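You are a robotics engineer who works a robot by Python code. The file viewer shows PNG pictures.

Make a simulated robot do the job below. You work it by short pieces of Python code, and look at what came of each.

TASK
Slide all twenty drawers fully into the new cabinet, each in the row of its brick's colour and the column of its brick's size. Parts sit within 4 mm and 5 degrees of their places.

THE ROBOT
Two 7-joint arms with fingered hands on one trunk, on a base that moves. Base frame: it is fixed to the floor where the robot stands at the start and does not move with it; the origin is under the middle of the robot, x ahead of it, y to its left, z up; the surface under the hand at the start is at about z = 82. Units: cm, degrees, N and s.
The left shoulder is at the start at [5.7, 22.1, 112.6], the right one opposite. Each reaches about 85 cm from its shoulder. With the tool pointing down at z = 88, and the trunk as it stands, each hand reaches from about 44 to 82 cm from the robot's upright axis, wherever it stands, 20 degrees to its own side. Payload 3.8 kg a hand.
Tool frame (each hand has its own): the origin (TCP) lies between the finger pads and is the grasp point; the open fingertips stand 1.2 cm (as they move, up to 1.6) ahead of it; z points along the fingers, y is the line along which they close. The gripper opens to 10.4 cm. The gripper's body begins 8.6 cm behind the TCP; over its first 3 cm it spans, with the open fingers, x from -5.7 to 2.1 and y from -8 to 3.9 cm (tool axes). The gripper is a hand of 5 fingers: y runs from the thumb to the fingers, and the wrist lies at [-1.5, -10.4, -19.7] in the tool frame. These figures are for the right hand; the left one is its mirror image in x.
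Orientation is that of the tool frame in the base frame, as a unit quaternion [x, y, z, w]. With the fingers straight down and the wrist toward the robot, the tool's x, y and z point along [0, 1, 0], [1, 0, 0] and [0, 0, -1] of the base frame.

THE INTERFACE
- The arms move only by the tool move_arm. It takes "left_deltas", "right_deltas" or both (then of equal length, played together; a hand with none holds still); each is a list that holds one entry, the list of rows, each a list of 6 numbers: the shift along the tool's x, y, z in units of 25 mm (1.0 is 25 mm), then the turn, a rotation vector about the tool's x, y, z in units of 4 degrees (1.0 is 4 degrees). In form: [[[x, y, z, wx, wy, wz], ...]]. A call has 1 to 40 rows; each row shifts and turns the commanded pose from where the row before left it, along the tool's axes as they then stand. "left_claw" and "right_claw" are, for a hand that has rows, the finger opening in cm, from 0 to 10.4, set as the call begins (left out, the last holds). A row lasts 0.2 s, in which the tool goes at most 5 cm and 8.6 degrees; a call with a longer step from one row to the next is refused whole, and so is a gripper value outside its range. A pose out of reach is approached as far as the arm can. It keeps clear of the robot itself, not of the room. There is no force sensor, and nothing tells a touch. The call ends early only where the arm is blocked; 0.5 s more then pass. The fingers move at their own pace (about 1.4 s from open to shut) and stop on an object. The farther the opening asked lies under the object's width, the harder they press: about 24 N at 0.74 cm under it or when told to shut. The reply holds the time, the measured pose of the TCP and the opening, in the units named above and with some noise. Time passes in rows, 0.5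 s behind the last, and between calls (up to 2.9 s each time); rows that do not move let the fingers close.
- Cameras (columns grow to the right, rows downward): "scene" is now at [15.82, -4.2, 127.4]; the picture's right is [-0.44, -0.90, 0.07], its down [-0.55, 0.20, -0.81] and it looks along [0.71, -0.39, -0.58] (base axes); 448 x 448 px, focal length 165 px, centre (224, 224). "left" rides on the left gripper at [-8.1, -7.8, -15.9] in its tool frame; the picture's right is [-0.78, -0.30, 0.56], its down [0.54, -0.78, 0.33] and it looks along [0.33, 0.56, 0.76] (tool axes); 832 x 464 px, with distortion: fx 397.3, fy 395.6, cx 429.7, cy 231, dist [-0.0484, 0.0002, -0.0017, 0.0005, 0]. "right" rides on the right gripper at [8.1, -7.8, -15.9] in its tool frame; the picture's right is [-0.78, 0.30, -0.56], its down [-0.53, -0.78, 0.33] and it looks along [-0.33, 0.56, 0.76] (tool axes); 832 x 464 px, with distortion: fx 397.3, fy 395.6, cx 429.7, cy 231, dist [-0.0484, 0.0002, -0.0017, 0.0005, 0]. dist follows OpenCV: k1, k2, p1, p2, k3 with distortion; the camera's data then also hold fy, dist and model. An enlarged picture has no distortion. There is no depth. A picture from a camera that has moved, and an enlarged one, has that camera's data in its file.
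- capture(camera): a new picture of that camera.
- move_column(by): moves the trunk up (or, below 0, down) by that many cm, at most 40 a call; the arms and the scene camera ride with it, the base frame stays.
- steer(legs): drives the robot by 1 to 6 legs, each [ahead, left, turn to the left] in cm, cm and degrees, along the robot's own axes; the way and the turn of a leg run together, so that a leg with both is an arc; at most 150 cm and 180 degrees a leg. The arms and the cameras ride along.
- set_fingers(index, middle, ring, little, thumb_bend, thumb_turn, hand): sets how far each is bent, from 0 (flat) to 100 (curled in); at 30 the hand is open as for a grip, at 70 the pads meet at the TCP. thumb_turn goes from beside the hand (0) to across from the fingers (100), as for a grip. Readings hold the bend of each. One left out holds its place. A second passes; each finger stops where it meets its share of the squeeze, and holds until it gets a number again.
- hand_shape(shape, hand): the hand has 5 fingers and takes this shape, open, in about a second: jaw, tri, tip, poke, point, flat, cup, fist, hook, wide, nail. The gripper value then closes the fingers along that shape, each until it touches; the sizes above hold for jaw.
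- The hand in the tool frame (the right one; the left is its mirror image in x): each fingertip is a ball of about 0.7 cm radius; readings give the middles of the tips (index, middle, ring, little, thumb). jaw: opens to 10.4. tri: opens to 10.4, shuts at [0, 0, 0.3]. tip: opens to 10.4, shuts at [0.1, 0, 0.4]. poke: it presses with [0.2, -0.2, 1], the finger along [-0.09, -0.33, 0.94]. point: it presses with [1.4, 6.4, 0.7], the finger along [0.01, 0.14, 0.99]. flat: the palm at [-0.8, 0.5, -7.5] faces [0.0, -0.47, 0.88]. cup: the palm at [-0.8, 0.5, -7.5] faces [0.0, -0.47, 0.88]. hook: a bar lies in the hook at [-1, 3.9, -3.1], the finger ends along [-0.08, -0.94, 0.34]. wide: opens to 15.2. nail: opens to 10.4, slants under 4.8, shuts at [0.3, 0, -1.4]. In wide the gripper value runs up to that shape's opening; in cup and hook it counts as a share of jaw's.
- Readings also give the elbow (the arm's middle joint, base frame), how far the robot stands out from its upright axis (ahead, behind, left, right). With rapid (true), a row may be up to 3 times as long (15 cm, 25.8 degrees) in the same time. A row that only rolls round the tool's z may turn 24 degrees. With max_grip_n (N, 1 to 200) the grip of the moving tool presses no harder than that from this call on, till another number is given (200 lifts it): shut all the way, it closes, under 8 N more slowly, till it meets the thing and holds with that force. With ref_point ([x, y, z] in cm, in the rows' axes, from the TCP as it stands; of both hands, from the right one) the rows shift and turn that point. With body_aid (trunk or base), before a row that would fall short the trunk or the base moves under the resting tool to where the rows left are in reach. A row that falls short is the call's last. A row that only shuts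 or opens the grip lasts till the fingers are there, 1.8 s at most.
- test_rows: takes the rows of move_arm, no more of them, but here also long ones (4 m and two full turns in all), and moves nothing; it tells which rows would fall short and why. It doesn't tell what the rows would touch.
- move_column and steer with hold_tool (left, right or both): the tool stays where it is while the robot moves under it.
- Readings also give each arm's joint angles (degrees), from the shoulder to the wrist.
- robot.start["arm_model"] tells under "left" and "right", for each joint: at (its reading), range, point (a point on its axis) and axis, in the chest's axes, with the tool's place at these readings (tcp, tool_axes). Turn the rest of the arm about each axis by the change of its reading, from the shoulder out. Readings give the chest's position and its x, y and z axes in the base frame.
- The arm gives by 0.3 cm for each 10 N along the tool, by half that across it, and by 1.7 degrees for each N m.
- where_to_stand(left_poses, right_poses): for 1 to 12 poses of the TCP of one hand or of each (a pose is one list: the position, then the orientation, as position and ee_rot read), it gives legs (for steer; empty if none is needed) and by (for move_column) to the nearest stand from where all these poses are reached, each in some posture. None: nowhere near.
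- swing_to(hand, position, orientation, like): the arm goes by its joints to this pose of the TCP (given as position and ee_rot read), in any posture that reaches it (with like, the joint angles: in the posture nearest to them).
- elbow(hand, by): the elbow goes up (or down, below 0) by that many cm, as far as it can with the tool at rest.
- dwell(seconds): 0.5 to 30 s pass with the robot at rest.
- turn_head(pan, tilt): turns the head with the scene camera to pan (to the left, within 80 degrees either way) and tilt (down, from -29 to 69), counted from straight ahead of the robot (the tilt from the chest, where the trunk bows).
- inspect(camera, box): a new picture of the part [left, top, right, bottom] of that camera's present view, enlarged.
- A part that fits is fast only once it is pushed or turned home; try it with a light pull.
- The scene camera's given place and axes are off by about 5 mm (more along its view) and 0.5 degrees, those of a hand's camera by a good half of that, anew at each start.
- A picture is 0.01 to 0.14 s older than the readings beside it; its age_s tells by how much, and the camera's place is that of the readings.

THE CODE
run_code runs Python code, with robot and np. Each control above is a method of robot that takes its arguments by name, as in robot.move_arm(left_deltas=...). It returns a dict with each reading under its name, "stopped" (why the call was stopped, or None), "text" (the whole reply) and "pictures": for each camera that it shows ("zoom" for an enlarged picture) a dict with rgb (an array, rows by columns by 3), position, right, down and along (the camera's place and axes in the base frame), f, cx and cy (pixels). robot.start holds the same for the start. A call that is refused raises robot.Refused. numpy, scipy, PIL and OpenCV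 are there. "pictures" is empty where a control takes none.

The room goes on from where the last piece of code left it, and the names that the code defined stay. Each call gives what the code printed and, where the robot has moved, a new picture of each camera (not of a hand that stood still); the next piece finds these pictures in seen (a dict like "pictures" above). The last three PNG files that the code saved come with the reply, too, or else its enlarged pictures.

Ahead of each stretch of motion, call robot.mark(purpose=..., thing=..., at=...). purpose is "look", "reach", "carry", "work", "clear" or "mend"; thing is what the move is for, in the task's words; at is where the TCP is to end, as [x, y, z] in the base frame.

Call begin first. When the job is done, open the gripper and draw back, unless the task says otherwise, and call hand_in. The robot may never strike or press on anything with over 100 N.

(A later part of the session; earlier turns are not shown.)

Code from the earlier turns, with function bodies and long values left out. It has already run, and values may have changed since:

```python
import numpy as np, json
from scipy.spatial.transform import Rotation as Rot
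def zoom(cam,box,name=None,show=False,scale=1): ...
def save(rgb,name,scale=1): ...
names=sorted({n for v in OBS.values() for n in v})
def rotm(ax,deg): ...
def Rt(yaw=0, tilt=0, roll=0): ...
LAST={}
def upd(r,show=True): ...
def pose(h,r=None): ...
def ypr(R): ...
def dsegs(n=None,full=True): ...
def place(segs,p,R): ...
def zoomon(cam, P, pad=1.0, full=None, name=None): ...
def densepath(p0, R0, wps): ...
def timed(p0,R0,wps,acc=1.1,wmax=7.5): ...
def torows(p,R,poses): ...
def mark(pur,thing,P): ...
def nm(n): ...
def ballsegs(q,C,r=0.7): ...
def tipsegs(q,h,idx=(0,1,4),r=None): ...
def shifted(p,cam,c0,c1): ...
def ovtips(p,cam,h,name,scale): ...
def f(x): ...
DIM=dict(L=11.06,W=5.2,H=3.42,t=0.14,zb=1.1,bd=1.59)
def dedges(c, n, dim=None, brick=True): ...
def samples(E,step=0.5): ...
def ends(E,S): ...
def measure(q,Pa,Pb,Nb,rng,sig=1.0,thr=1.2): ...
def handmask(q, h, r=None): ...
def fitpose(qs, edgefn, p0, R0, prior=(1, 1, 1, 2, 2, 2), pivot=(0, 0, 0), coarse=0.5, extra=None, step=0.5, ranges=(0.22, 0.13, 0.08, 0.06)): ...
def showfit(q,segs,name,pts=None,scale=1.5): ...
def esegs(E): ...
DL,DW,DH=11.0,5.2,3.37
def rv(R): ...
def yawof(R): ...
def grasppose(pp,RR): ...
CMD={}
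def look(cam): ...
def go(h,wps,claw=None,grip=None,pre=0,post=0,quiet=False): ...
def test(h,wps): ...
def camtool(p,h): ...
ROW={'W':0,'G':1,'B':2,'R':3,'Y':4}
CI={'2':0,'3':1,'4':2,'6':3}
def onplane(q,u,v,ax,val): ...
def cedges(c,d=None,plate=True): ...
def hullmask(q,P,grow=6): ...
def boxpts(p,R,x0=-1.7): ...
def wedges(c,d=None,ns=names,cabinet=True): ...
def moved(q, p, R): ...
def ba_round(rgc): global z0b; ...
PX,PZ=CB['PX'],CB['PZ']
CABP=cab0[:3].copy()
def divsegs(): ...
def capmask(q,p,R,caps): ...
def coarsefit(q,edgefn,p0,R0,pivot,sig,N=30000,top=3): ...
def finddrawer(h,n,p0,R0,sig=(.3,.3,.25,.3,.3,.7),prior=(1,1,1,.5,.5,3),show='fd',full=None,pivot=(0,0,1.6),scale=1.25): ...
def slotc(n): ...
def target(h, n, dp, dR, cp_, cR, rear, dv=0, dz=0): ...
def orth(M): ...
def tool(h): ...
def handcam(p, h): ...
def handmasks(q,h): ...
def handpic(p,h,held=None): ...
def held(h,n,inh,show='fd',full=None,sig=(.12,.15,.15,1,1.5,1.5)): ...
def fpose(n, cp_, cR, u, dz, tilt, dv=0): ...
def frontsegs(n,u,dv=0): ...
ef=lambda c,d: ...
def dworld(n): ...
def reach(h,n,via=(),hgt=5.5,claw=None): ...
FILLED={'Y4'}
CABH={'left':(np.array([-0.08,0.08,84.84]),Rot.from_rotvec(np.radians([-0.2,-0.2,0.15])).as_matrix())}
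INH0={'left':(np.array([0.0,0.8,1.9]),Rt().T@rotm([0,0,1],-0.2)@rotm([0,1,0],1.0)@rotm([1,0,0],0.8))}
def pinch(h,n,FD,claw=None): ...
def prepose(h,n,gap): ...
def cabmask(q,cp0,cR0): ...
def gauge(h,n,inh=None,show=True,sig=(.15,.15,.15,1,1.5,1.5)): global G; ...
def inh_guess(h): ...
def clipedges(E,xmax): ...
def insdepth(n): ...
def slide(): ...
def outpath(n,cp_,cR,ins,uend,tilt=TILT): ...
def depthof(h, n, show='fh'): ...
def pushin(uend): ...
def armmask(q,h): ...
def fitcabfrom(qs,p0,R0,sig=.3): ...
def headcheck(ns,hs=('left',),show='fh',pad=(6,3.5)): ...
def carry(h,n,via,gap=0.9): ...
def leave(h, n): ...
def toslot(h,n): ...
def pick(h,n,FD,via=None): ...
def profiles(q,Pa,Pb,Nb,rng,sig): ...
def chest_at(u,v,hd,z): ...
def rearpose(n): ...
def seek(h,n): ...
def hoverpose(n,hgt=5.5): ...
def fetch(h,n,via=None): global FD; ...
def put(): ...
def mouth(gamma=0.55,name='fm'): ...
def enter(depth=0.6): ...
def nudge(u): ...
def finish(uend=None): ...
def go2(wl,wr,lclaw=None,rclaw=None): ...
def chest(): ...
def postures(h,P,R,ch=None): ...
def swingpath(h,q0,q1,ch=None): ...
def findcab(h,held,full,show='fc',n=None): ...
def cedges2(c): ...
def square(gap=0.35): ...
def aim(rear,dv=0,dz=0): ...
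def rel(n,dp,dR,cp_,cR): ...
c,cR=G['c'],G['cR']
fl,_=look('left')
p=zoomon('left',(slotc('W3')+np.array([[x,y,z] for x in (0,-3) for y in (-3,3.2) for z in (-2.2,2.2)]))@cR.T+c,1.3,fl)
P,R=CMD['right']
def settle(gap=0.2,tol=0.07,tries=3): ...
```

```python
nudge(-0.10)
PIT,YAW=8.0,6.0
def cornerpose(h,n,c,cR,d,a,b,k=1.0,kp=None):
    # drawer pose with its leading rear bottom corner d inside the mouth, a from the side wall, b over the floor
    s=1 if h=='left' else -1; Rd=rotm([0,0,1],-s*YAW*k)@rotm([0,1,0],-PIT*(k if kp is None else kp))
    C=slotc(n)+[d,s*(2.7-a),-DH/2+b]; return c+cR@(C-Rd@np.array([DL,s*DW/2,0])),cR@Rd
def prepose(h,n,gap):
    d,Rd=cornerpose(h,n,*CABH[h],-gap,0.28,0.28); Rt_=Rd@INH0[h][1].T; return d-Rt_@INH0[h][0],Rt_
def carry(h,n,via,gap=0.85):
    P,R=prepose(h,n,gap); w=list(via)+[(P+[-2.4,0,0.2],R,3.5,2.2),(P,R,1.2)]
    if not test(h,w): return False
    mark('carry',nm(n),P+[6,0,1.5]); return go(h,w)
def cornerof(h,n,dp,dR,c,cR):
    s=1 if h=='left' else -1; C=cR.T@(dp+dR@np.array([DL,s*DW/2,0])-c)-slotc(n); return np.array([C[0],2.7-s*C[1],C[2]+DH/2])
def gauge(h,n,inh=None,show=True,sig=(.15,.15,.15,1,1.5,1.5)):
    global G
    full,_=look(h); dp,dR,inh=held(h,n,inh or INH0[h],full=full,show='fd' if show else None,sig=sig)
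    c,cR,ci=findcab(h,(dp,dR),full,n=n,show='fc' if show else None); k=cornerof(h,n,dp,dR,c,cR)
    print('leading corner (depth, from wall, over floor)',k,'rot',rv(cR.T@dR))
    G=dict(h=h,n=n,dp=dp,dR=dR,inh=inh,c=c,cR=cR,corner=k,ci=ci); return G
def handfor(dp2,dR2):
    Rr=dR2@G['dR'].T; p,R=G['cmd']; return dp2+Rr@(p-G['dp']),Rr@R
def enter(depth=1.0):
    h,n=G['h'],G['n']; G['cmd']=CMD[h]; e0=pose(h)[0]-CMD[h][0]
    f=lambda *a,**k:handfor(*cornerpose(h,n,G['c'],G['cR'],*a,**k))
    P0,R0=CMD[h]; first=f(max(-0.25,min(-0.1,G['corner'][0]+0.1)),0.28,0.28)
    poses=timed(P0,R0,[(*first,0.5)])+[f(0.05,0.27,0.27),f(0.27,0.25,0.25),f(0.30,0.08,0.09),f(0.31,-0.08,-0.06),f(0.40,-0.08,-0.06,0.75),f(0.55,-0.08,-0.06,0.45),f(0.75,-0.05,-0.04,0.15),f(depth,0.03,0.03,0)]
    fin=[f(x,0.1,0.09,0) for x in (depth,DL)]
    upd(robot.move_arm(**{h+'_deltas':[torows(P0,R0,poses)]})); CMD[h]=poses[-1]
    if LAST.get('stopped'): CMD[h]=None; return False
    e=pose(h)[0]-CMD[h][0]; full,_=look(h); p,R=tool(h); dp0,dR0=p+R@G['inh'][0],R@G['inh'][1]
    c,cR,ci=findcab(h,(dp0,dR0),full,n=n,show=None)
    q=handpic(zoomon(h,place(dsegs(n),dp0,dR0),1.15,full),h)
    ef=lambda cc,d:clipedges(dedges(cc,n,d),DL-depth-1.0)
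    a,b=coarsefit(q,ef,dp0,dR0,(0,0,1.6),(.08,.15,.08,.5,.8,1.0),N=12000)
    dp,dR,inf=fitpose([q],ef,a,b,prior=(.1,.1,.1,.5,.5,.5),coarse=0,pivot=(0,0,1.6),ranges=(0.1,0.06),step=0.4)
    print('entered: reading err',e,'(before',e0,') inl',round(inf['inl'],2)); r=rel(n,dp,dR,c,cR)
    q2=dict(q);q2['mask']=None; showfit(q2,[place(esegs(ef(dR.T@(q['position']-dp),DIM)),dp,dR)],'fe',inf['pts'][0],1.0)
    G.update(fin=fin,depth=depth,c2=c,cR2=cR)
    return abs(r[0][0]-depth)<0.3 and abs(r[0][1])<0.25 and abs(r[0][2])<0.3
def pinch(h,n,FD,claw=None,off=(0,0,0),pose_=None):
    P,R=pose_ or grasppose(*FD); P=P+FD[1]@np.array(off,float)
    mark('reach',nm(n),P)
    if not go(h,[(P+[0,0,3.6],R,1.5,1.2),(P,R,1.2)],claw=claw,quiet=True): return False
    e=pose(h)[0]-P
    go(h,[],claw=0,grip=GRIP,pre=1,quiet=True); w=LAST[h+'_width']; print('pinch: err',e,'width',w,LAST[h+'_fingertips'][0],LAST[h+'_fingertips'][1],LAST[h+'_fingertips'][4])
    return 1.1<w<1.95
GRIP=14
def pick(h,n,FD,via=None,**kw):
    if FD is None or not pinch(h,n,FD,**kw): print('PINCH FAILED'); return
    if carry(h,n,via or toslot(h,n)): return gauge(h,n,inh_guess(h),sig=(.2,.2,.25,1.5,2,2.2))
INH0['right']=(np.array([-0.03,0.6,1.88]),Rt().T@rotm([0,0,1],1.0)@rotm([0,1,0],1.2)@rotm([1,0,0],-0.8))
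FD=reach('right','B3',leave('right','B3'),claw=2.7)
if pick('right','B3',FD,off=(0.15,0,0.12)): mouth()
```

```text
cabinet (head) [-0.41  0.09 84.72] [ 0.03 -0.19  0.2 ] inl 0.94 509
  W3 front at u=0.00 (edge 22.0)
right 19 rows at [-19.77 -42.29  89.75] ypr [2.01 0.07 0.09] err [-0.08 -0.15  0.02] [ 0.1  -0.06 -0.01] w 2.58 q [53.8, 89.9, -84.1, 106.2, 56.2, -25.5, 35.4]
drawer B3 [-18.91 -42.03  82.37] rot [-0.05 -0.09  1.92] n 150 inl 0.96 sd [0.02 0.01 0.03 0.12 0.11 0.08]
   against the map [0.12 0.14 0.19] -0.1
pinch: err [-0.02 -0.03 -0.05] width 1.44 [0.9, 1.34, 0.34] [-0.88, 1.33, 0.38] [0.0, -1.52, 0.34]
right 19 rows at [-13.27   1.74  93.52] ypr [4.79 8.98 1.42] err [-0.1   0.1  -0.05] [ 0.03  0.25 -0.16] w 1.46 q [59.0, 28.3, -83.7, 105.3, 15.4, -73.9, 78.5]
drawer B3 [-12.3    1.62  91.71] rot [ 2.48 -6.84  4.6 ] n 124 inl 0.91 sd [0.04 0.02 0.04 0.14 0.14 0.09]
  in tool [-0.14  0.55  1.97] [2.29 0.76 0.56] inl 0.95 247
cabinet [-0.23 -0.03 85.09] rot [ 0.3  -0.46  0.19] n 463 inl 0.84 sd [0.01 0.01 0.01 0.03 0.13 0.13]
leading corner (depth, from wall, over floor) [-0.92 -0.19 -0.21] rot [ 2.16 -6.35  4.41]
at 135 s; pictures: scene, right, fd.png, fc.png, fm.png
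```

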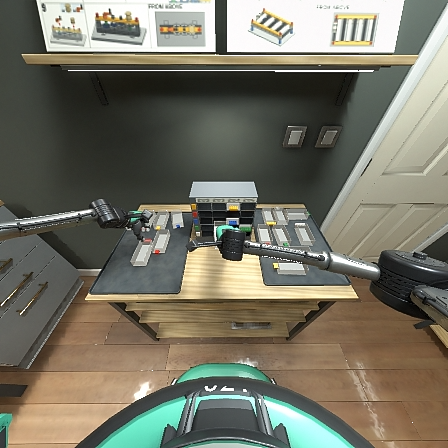

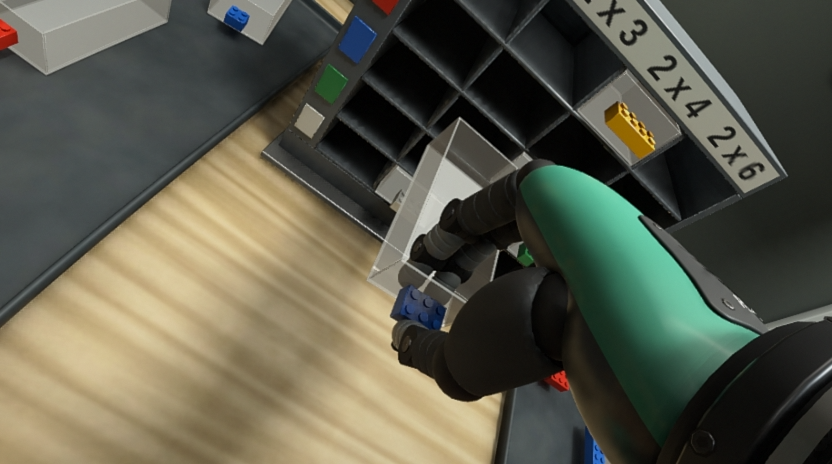

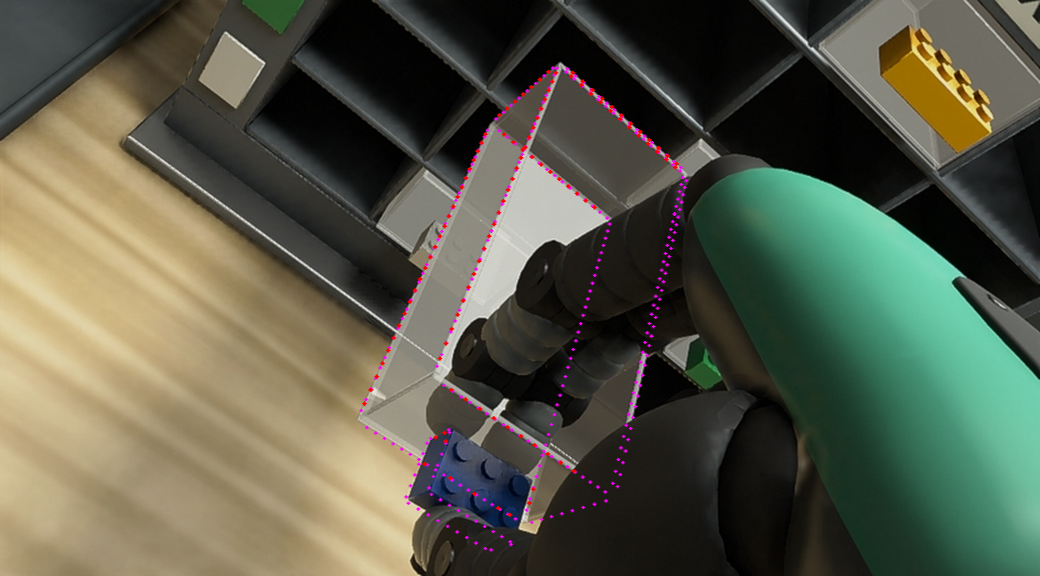

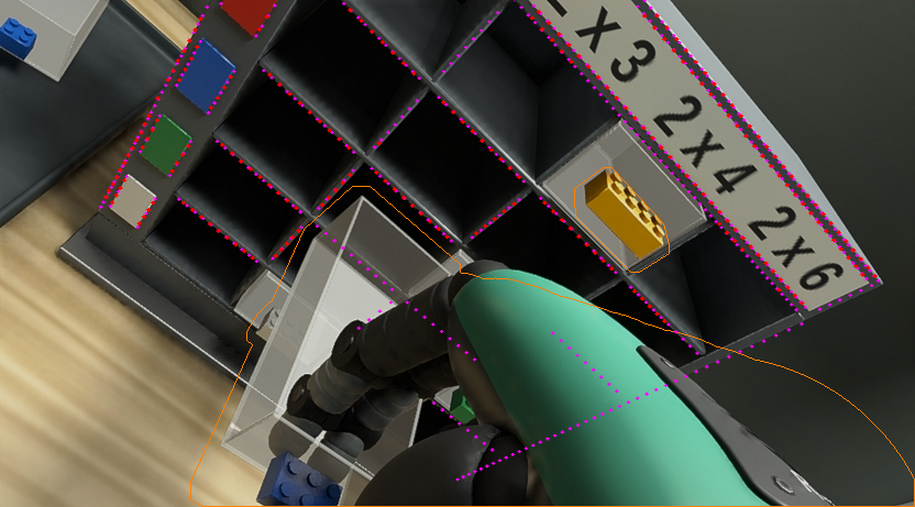

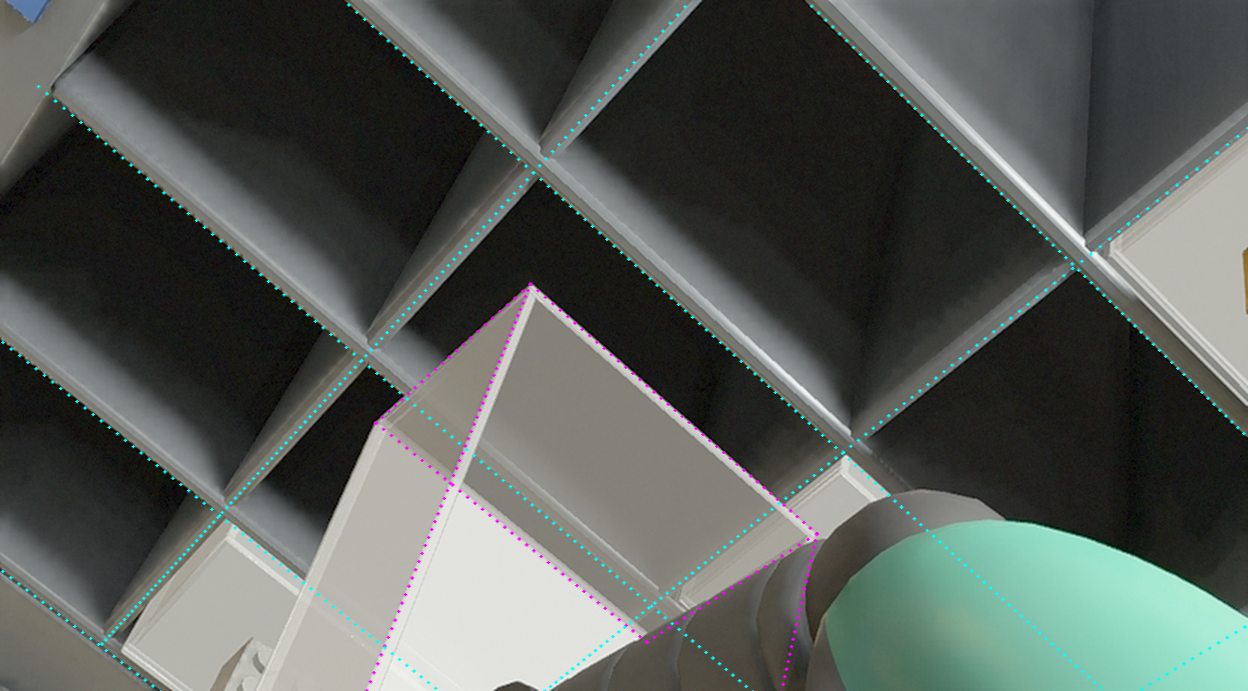

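```python
UEND=-2.72
def finish(uend=None):
    h,n=G['h'],G['n']
    if not pushin(UEND if uend is None else uend): return None
    FILLED.add(n); u=headcheck([n],hs=(h,))[n]
    if -0.7<u<-0.11: u=nudge(u)
    return u
put()
```

```text
cabinet [-0.24 -0.14 85.07] rot [ 0.28 -0.42 -0.14] n 507 inl 0.88 sd [0.01 0.   0.   0.03 0.04 0.1 ]
entered: reading err [-0.11 -0.05  0.07] (before [-0.1   0.1  -0.05] ) inl 0.93
against slot: rear [0.99 0.12 0.03] front [-10.    -0.01  -0.03] rot [-0.   -0.29  0.69]
right 5 rows at [-6.85  2.94 95.17] ypr [ 1.2   2.56 -0.55] err [-0.05  0.04  0.05] [-0.08  0.19  0.44] w 1.46 q [64.4, 17.6, -79.1, 85.8, 27.2, -74.3, 69.5]
right 17 rows at [-5.03  2.95 93.57] ypr [ 0.13 41.39  0.12] err [-0.02  0.27 -0.05] [-0.19  0.03  0.35] w 3.44 q [58.0, 19.2, -95.6, 88.0, -25.1, -72.4, 103.7]
cabinet (head) [-0.42  0.1  84.74] [ 0.04 -0.17  0.22] inl 0.92 461
  B3 front at u=-0.12 (edge 26.3)
cabinet (head) [-0.41  0.09 84.74] [ 0.03 -0.18  0.19] inl 0.93 463
  B3 front at u=-0.02 (edge 22.7)
at 144 s; pictures: scene, right, fe.png, fh.png
```

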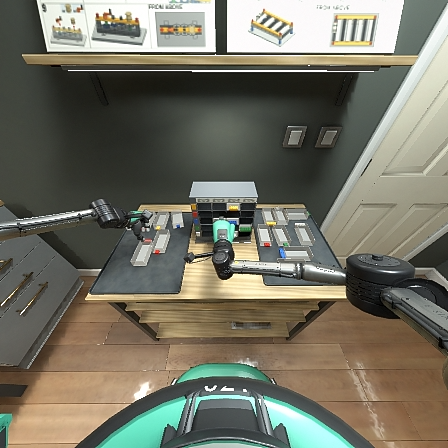

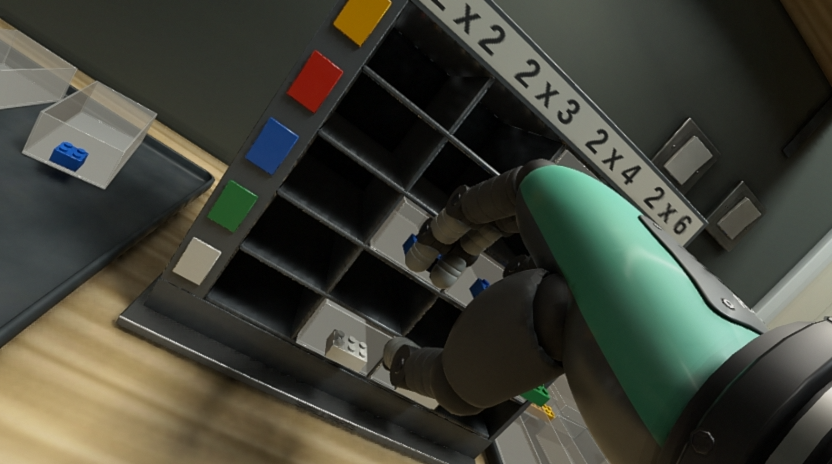

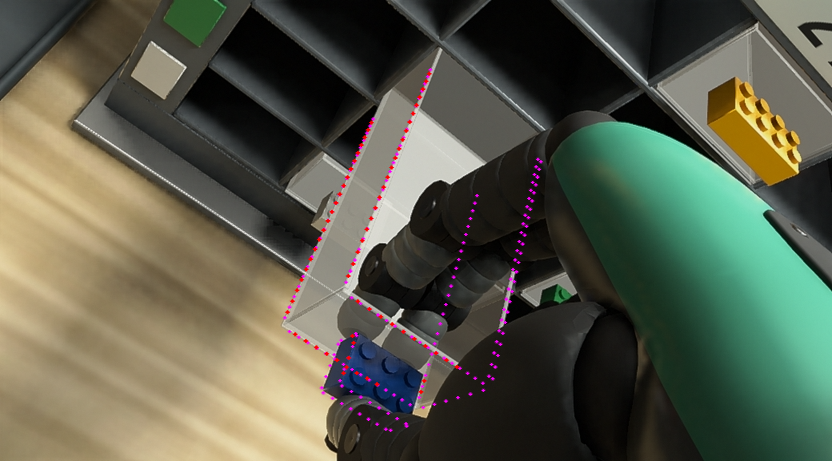

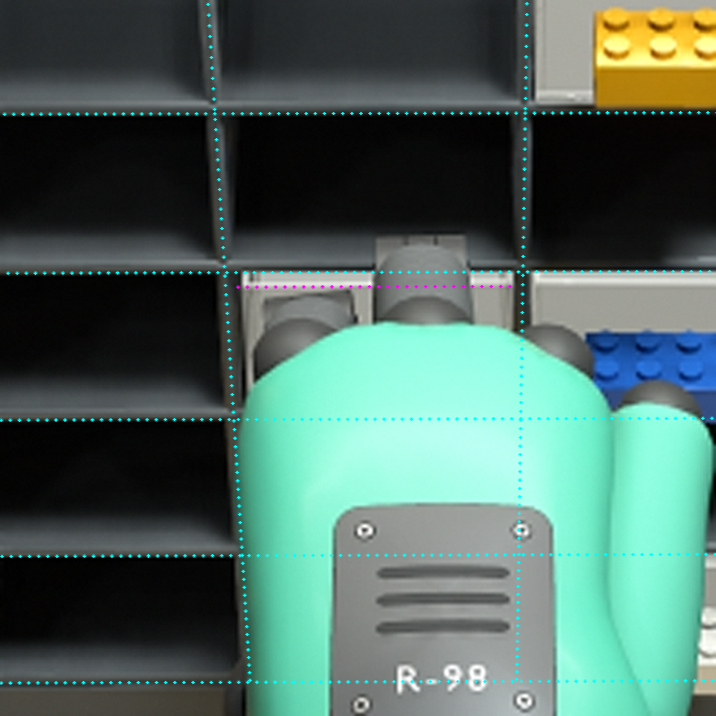

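```python
UE={'left':-2.72,'right':-2.62}
def finish():
    h,n=G['h'],G['n']
    if not pushin(UE[h]): return None
    FILLED.add(n); u=headcheck([n],hs=(h,))[n]
    if -0.7<u<-0.11: u=nudge(u)
    return u
SPH=dict(cam=((8.5,-8.4,-16.7),2.0),brk=((4.5,-8,-16.5),1.2),wrist=((-1.5,-10.4,-19.7),6),flange=((-1.5,-7.1,-15.3),4.2),palm=((-1.5,-3,-11.5),3.6),k1=((0.5,1.7,-8.3),2.2),k2=((-3.5,1.4,-8.3),2.3),
 ipip=((0.9,4.1,-3.4),1),mpip=((-0.9,5.1,-3.4),1),mdip=((-0.9,4.2,-1),.9),itip=((.9,2.4,.4),.8),mtip=((-.9,2.4,.4),.8),ring=((-2.6,1.3,-3.5),1.1),lit=((-4.3,.8,-4.5),1.1),ttip=((0,-2.4,.3),.85),tip_=((0,-3.4,-1.6),1.0),tmc=((0,-4.3,-5),1.6))
def boxd(P,lo,hi,p=np.zeros(3),R=np.eye(3)):
    X=(P-p)@R; d=np.maximum(np.maximum(lo-X,X-hi),0); return np.linalg.norm(d,axis=-1)+np.minimum(np.maximum(lo-X,X-hi).max(-1),0)
def clear(h,wps,held=None,skip=(),start=None,show=3):
    p0,R0=start or tool(h); d=densepath(p0,R0,wps)[::3]; s=np.array([-1 if h=='left' else 1,1,1.])
    nm_=list(SPH); C=np.array([SPH[k][0] for k in nm_])*s; r=np.array([SPH[k][1] for k in nm_],float)
    if held is not None:
        X=np.array([[x,y,z] for x in np.linspace(0,DL,6) for y in (-2.6,0,2.6) for z in (0,DH)])@held[1].T+held[0]; C=np.vstack([C,X]); r=np.concatenate([r,np.zeros(len(X))]); nm_+=['drawer']*len(X)
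    P=np.array([C@x[1].as_matrix().T+x[0] for x in d]); A=np.array
    ob={'cabinet':(A([-0.45,-11.8,80]),A([11.1,13.8,106.8]),np.zeros(3),np.eye(3)),'wall':(A([27.5,-99,0]),A([99,99,200]),np.zeros(3),np.eye(3))}
    for k in FILLED: w=int(k[1])*.4; ob['brick '+k]=(A([-1.6,-w,-.6]),A([0,w,.55]),CABP+slotc(k),np.eye(3))
    for k in names:
        if k not in FILLED and k not in skip: ob['drawer '+k]=(A([0,-2.6,0]),A([DL,2.6,DH]),*dworld(k)); w=int(k[1])*.4; ob['its brick '+k]=(A([-1.6,-w,1.1]),A([0,w,2.25]),*dworld(k))
    out=[]
    for k,o in ob.items():
        D_=boxd(P,*o)-r; D_=D_[min(3,len(D_)-1):]; i,j=np.unravel_index(D_.argmin(),D_.shape); out.append((round(D_[i,j],1),k,nm_[j],round(i/len(D_),2)))
    out.sort(); print('  nearest:',out[:show]); return out[0][0]
H_,RH=hoverpose('B6'); P,R=CMD['right']
via=[(np.array([-14.,P[1]-1,94]),Rt(0,26),2.6,5),(np.array([-15.,-21,92]),Rt(-60,4),3.5,7)]
Pg,Rg=grasppose(*dworld('B6'))
w=via+[(H_,RH,3),(Pg,Rg,1.5)]; clear('right',w,skip=('B6',),show=6); print(test('right',w))
Pp,Rp=prepose('right','B6',0.85)
back=[(Pg+[0,0,5.2],Rg,1.8,1.2),(np.array([-17.,-21,91.5]),Rt(-55),3.0,6),(Pp+[-2.4,0,0.2],Rp,3.5,2.2),(Pp,Rp,1.2)]
clear('right',back,INH0['right'],skip=('B6',),start=(Pg,Rg),show=6)
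```

```text
nearest: [(np.float64(0.8), 'brick B3', 'itip', np.float64(0.0)), (np.float64(1.1), 'cabinet', 'cam', np.float64(0.84)), (np.float64(1.2), 'drawer Y3', 'ring', np.float64(0.99)), (np.float64(2.2), 'its brick G2', 'itip', np.float64(0.97)), (np.float64(2.5), 'brick B4', 'mtip', np.float64(0.0)), (np.float64(3.2), 'brick Y4', 'mpip', np.float64(0.0))]
True
  nearest: [(np.float64(0.7), 'cabinet', 'drawer', np.float64(0.99)), (np.float64(1.0), 'drawer Y3', 'drawer', np.float64(0.0)), (np.float64(1.3), 'its brick G2', 'drawer', np.float64(0.01)), (np.float64(1.6), 'brick B4', 'drawer', np.float64(0.98)), (np.float64(2.0), 'brick G6', 'drawer', np.float64(0.99)), (np.float64(2.8), 'drawer G2', 'drawer', np.float64(0.0))]
at 144 s; pictures: scene
```

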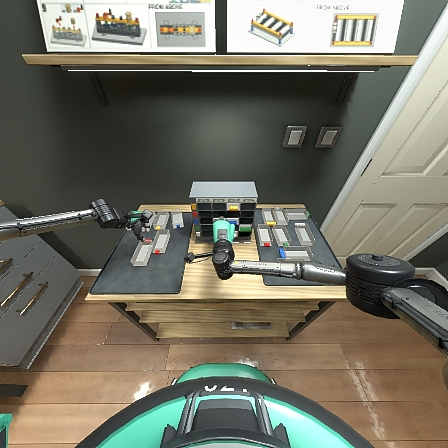

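```python
via=[(np.array([-14.,P[1]-1,94]),Rt(0,26),2.6,5),(np.array([-15.,-23.5,92]),Rt(-65,4),3.5,6)]
clear('right',via+[(H_,RH,3)],skip=('B6',))
FD=reach('right','B6',via)
if FD is not None:
    Pg,Rg=grasppose(*FD)
    if pick('right','B6',FD,via=[(Pg+[0,0,5.2],Rg,1.8,1.2),(np.array([-17.,-21,91.5]),Rt(-55),3.0,6)]): mouth()
```

```text
nearest: [(np.float64(0.8), 'brick B3', 'itip', np.float64(0.0)), (np.float64(1.5), 'cabinet', 'cam', np.float64(0.97)), (np.float64(2.5), 'brick B4', 'mtip', np.float64(0.0))]
right 17 rows at [ -9.16 -24.08  89.69] ypr [-89.9   -0.11  -0.02] err [-0.11 -0.01 -0.04] [ 0.11  0.02 -0.1 ] w 3.44 q [51.9, 25.9, -59.3, 73.2, 22.9, -110.6, 122.2]
drawer B6 [ -8.93 -25.06  82.32] rot [  0.01  -0.35 -89.78] n 155 inl 0.99 sd [0.01 0.02 0.04 0.12 0.14 0.09]
   against the map [ 0.24 -0.15  0.14] 0.0
pinch: err [-0.06  0.03 -0.03] width 1.51 [0.96, 1.26, 0.46] [-0.96, 1.25, 0.23] [0.02, -1.72, 0.32]
right 18 rows at [-13.22  -9.76  93.46] ypr [4.95 9.39 1.39] err [-0.05 -0.02 -0.03] [ 0.03 -0.17 -0.  ] w 1.42 q [51.6, 48.2, -75.3, 115.0, 17.1, -64.5, 71.0]
drawer B6 [-12.35  -9.71  91.7 ] rot [ 2.22 -6.79  4.24] n 125 inl 0.94 sd [0.04 0.02 0.05 0.15 0.15 0.09]
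  in tool [-0.08  0.5   1.88] [2.36 0.43 0.89] inl 0.94 248
cabinet [-0.24  0.01 84.99] rot [ 0.17 -0.25 -0.17] n 221 inl 0.83 sd [0.02 0.01 0.01 0.04 0.17 0.11]
leading corner (depth, from wall, over floor) [-0.97 -0.26 -0.08] rot [ 2.01 -6.5   4.41]
at 155 s; pictures: scene, right, fd.png, fc.png, fm.png
```

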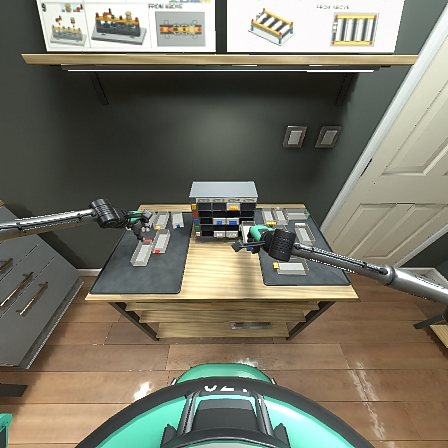

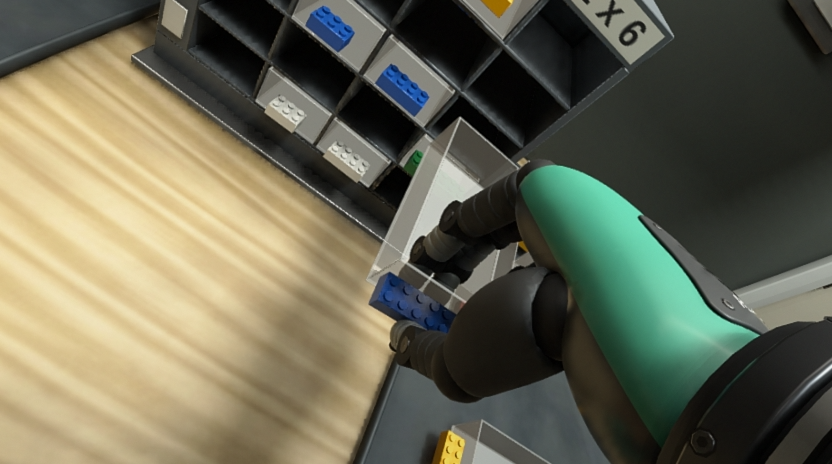

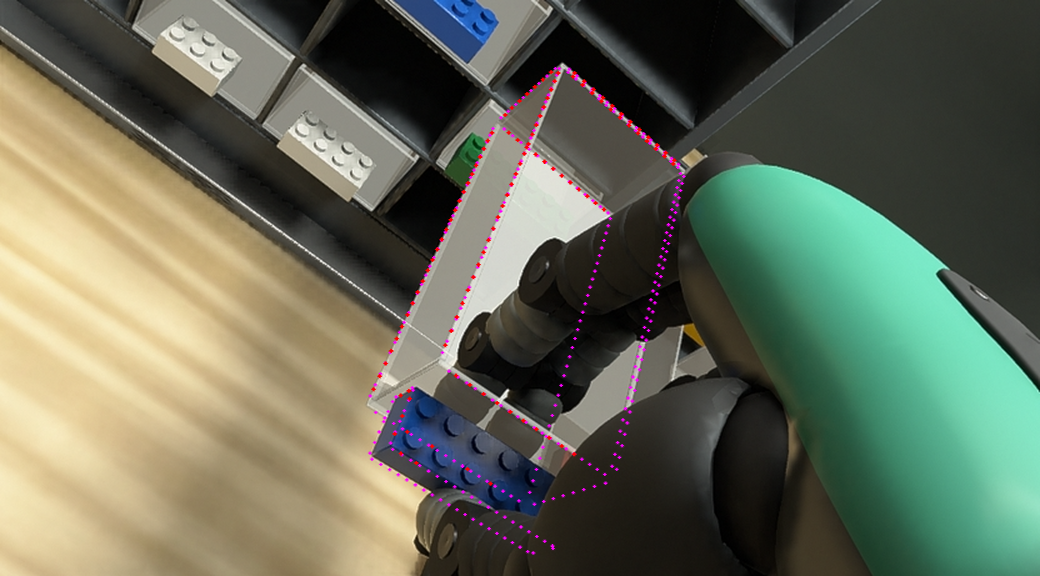

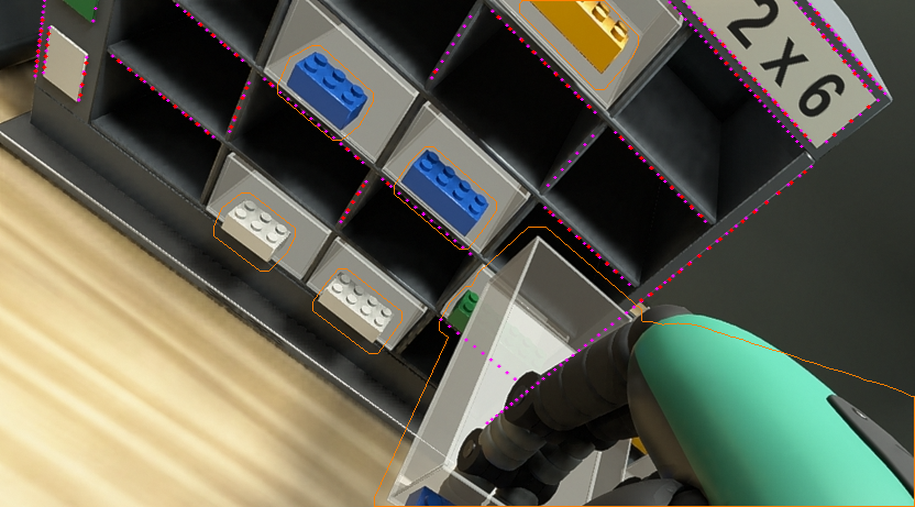

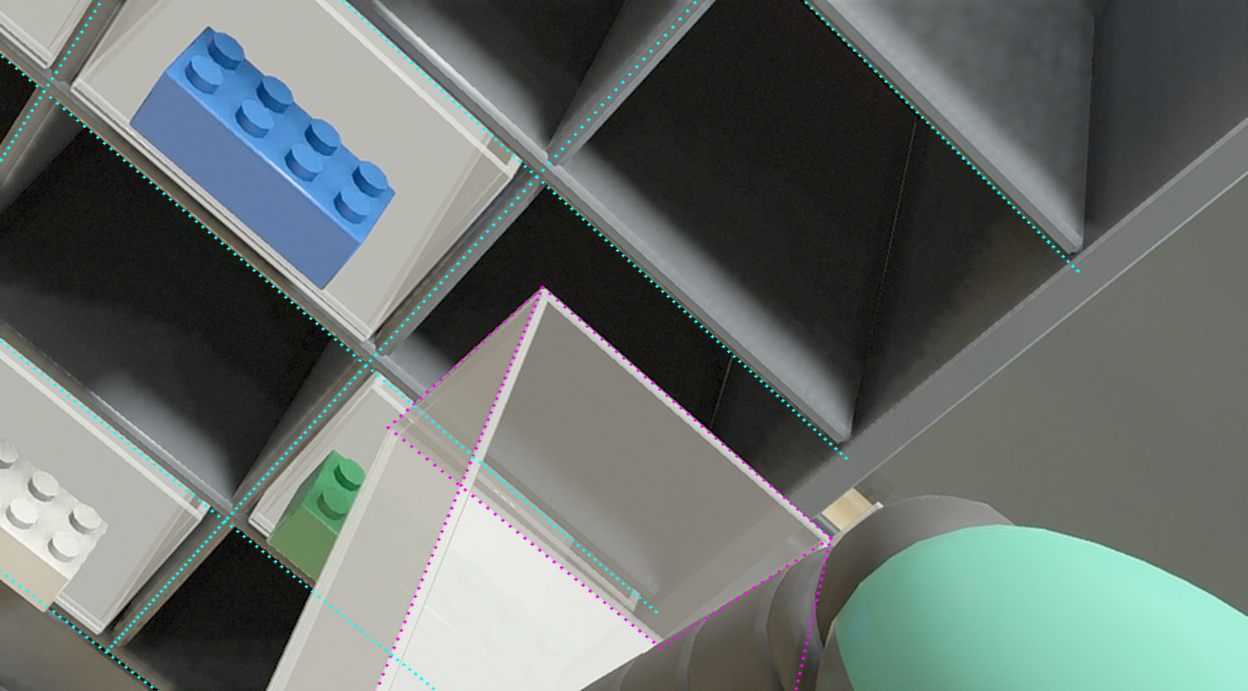

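```python
_ced4=cedges2
def cedges2(c):
    E=_ced4(c)
    for f in FILLED:
        j,i=ROW[f[0]]+1,CI[f[1]]
        if j<5 and c[2]-j*PZ>0.3*abs(c[0]): E.append((np.array([0.04,(2-i)*PX-0.7,j*PZ-0.04]),np.array([0.04,(1-i)*PX+0.7,j*PZ-0.04]),np.array([0,0,-1.]),'shelf2'))
    return E
def reach(h,n,via=(),hgt=5.5,claw=None):
    P,R=hoverpose(n,hgt); w=list(via)+[(P,R,3.5)]
    if clear(h,w,skip=(n,),show=2)<0.5 or not test(h,w+[(P-[0,0,hgt],R,1.5)]): return None
    mark('reach',nm(n),P-[0,0,hgt])
    if not go(h,w,claw=claw): return None
    return seek(h,n)
def carry(h,n,via,gap=0.85):
    P,R=prepose(h,n,gap); w=list(via)+[(P+[-2.4,0,0.2],R,3.5,2.2),(P,R,1.2)]
    if clear(h,w,INH0[h],skip=(n,),show=3)<0.3 or not test(h,w): return False
    mark('carry',nm(n),P+[6,0,1.5]); return go(h,w)
def toslot(h,n):
    P0,R0=CMD[h]; P,R=prepose(h,n,0.9); s=1 if h=='left' else -1; zt=P0[2]+5.5
    w=[(np.array([P0[0],P0[1],zt]),R0,1.8,1.3)]; Rm=Rt(0,4)
    if P0[0]>-14: w.append((np.array([-16.5,s*max(min(19.5,abs(P0[1])),min(abs(P0[1]),abs(P0[1])*0.5+9)),max(zt,min(P[2],95))]),Rm,3.6,5))
    if P[2]<zt: w.append((np.array([-16.5,s*13,zt]),Rm,3.6,5))
    return w
u=put()
INH0['right']=(np.array([-0.08,0.55,1.9]),Rt().T@Rot.from_rotvec(np.radians([0.3,2.2,-0.4])).as_matrix()); print(rv(INH0['right'][1]@Rt()))
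CABH['right']=(np.array([-0.26,-0.06,85.03]),Rot.from_rotvec(np.radians([0.3,-0.3,0.05])).as_matrix())
if u is not None and u>-0.15:
    if fetch('right','G2'): mouth()
```

```text
cabinet [-0.22 -0.02 85.04] rot [ 0.45 -0.16  0.15] n 316 inl 0.86 sd [0.02 0.01 0.01 0.04 0.06 0.09]
entered: reading err [-0.17 -0.03 -0.09] (before [-0.05 -0.02 -0.03] ) inl 0.91
against slot: rear [ 0.97 -0.03 -0.18] front [-10.03   0.03  -0.17] rot [-0.23  0.03 -0.29]
right 5 rows at [-6.84 -8.58 94.84] ypr [ 0.85  2.79 -0.42] err [-0.06 -0.13 -0.07] [-0.13 -0.18  0.12] w 1.41 q [59.5, 36.0, -73.2, 97.4, 29.4, -69.6, 62.8]
right 17 rows at [-4.99 -8.59 93.6 ] ypr [-0.13 41.2   0.35] err [-0.15  0.05  0.07] [-0.19 -0.04 -0.05] w 3.49 q [46.2, 38.3, -81.0, 99.3, -32.3, -60.6, 99.2]
cabinet (head) [-0.44  0.09 84.75] [ 0.03 -0.11  0.12] inl 0.96 484
  B6 front at u=-0.06 (edge 30.8)
[2.2 0.3 0.4]
  nearest: [(np.float64(0.8), 'brick B6', 'mtip', np.float64(0.0)), (np.float64(1.8), 'cabinet', 'mdip', np.float64(0.0))]
right 12 rows at [ -4.26 -26.88  89.83] ypr [3.48 0.04 0.25] err [ 0.01 -0.06  0.1 ] [ 0.25 -0.03 -0.4 ] w 3.49 q [61.0, 54.0, -78.3, 85.4, 49.4, -44.1, 40.6]
drawer G2 [ -3.45 -26.78  82.29] rot [-0.15 -0.16  4.12] n 158 inl 0.96 sd [0.01 0.01 0.03 0.12 0.11 0.08]
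   against the map [0.16 0.05 0.11] 0.2
pinch: err [-0.14 -0.05 -0.07] width 1.3 [0.79, 1.28, 0.38] [-0.85, 1.18, 0.4] [0.04, -1.59, 0.3]
  nearest: [(np.float64(0.9), 'cabinet', 'drawer', np.float64(0.99)), (np.float64(1.5), 'its brick Y6', 'drawer', np.float64(0.01)), (np.float64(2.2), 'brick B3', 'drawer', np.float64(0.98))]
right 18 rows at [-13.21   7.46  89.71] ypr [ 6.27 10.54  0.11] err [-0.08  0.    0.01] [ 0.2   0.01 -0.1 ] w 1.26 q [52.9, 16.2, -83.2, 93.3, 6.6, -72.9, 77.6]
drawer G2 [-12.34   7.51  88.  ] rot [-0.07 -8.53  4.94] n 127 inl 0.91 sd [0.04 0.02 0.04 0.13 0.13 0.1 ]
  in tool [-0.04  0.49  1.85] [ 1.93 -0.61  1.39] inl 0.91 253
cabinet [-0.16 -0.06 84.97] rot [ 0.13 -0.6   0.11] n 347 inl 0.86 sd [0.03 0.01 0.   0.03 0.17 0.15]
leading corner (depth, from wall, over floor) [-1.02  0.1   0.49] rot [-0.21 -8.01  4.85]
at 174 s; pictures: scene, right, fd.png, fc.png, fm.png
```

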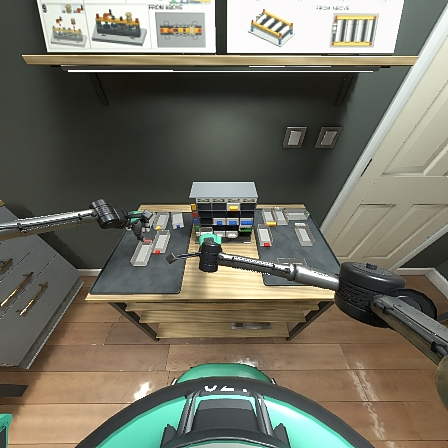

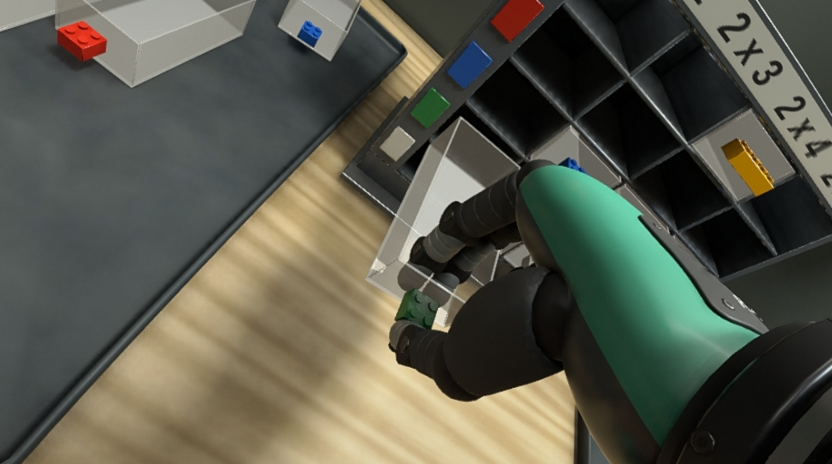

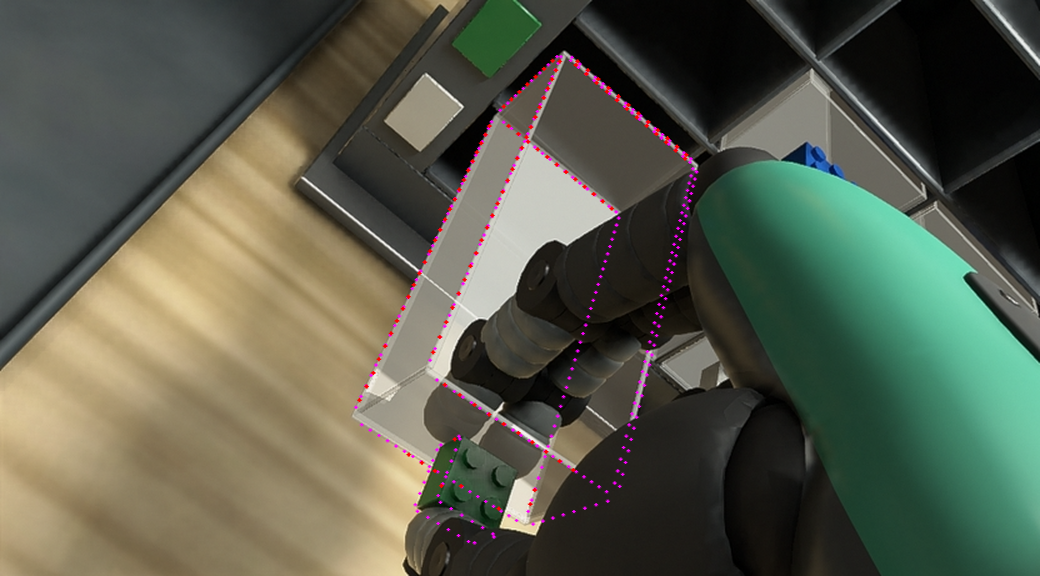

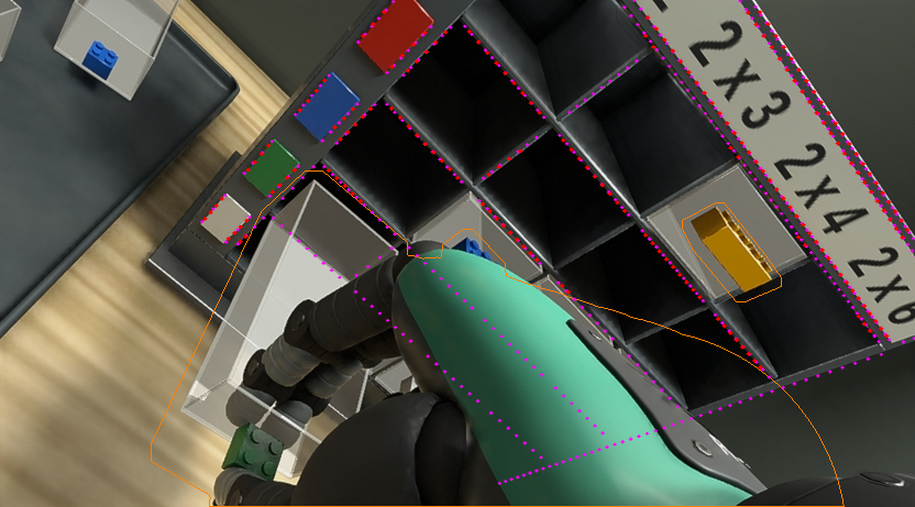

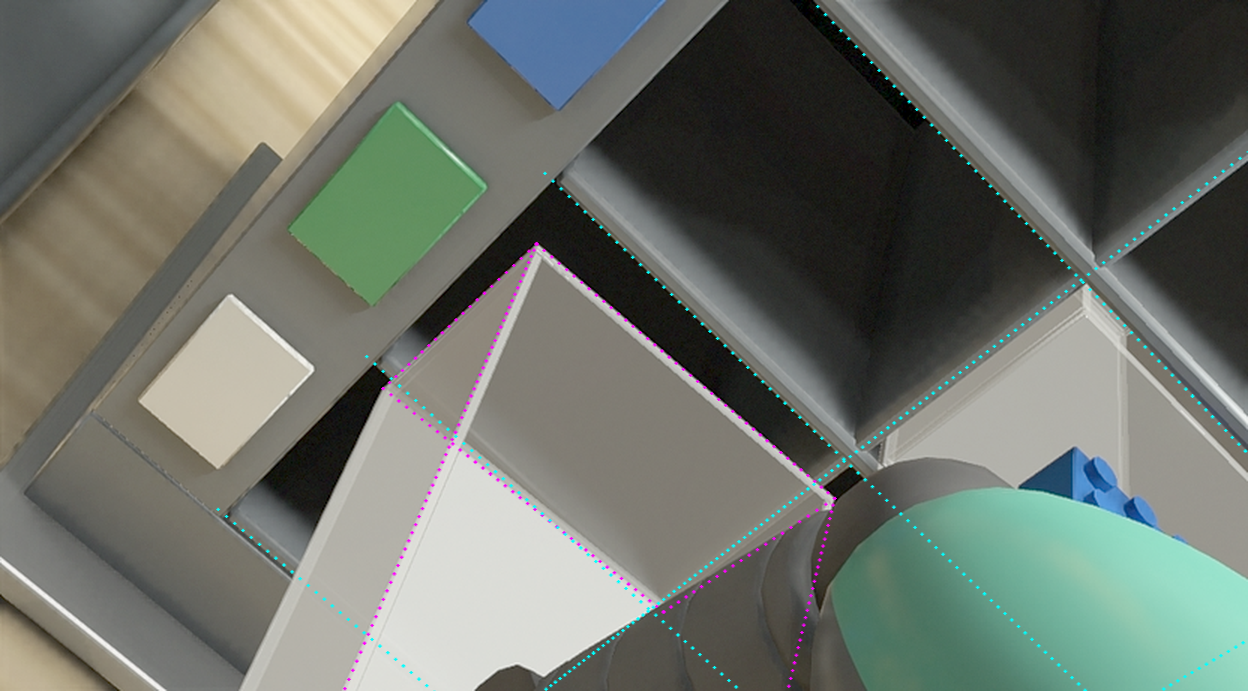

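```python
import inspect as _i
u=put(); print(u)
```

```text
cabinet [ 0.37 -0.1  85.07] rot [ 0.28 -0.43 -0.06] n 280 inl 0.85 sd [0.03 0.01 0.01 0.03 0.16 0.1 ]
entered: reading err [-0.72 -0.04 -0.06] (before [-0.08  0.    0.01] ) inl 0.85
against slot: rear [ 0.28  0.43 -0.29] front [-10.7   -0.11  -0.21] rot [-1.18  0.4   2.82]
NOT ENTERED CLEANLY
None
at 176 s; pictures: scene, right, fe.png
```

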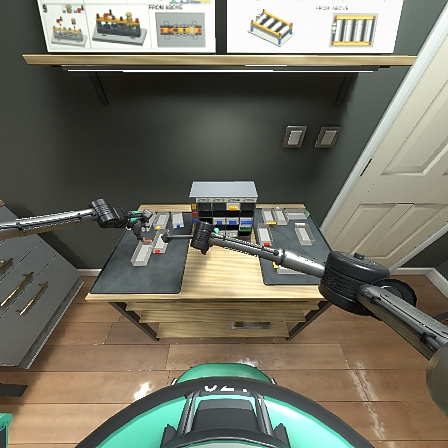

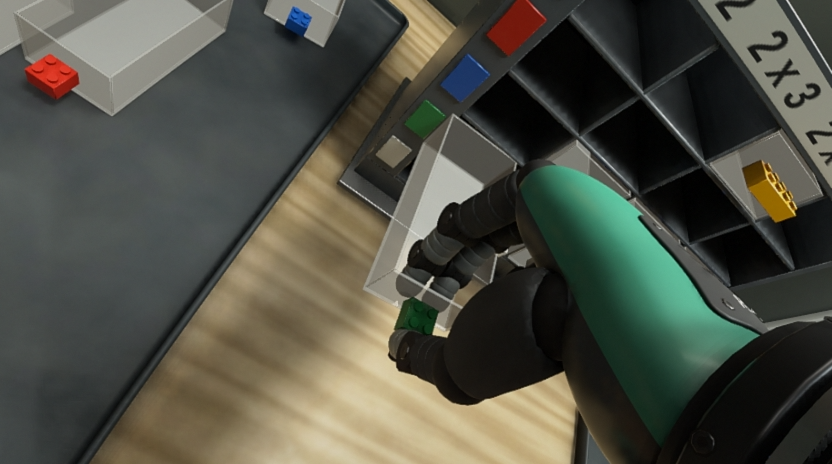

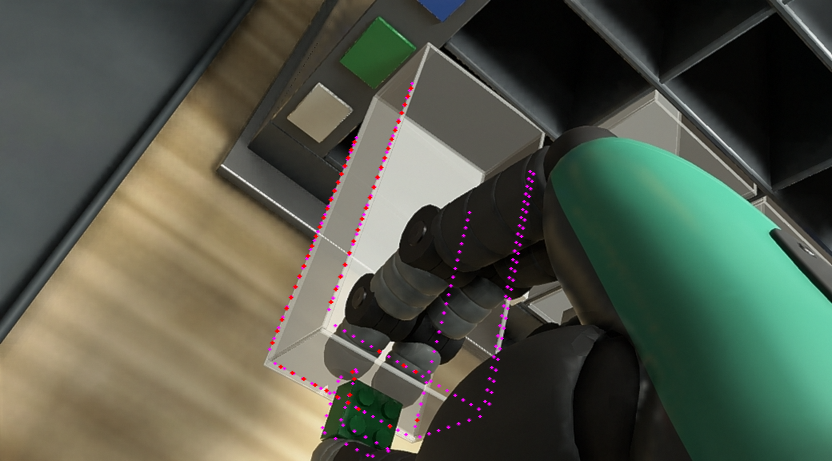

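```python
h='right'; n='G2'
print(pose(h)[0]-CMD[h][0], rv(pose(h)[1]@CMD[h][1].T), LAST['right_width'], LAST['right_fingertips'])
z=zoom('right',(390,90,590,230),'a') if False else None
print(G['c'],rv(G['cR']),G['dp'],ypr(G['dR']) if False else rv(G['dR']),G['inh'][0],rv(G['inh'][1]@INH0[h][1].T), CABH)
```

```text
[-0.72 -0.04 -0.06] [-0.05  0.1   0.16] 1.24 [[0.82, 0.87, 0.37], [-0.86, 0.77, 0.36], [-2.47, -0.37, -6.63], [-3.63, -0.6, -7.1], [-0.15, -2.03, 0.32]]
[-0.16 -0.06 84.97] [ 0.13 -0.6   0.11] [-12.31   7.51  87.97] [-0.09 -8.62  4.95] [-0.04  0.49  1.85] [-0.26 -0.93  0.97] {'left': (array([-0.06,  0.13, 84.85]), array([[ 1.  , -0.01, -0.  ],
       [ 0.01,  1.  ,  0.01],
       [ 0.  , -0.01,  1.  ]])), 'right': (array([-0.26, -0.06, 85.03]), array([[ 1.  , -0.  , -0.01],
       [ 0.  ,  1.  , -0.01],
       [ 0.01,  0.01,  1.  ]]))}
at 176 s; pictures: none, as the robot has not moved
```

```python
p=zoom('right',(385,95,565,215)); im=(255*(p['rgb']/255.)**0.55).astype(np.uint8); save(im,'m1',1.6)
p=zoom('right',(340,230,520,350)); im=(255*(p['rgb']/255.)**0.7).astype(np.uint8); save(im,'m2',1.2)
p=zoom('scene',(175,190,255,260)); save(p['rgb'],'m3',2)
```

```text
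at 176 s; pictures: m1.png, m2.png, m3.png
```

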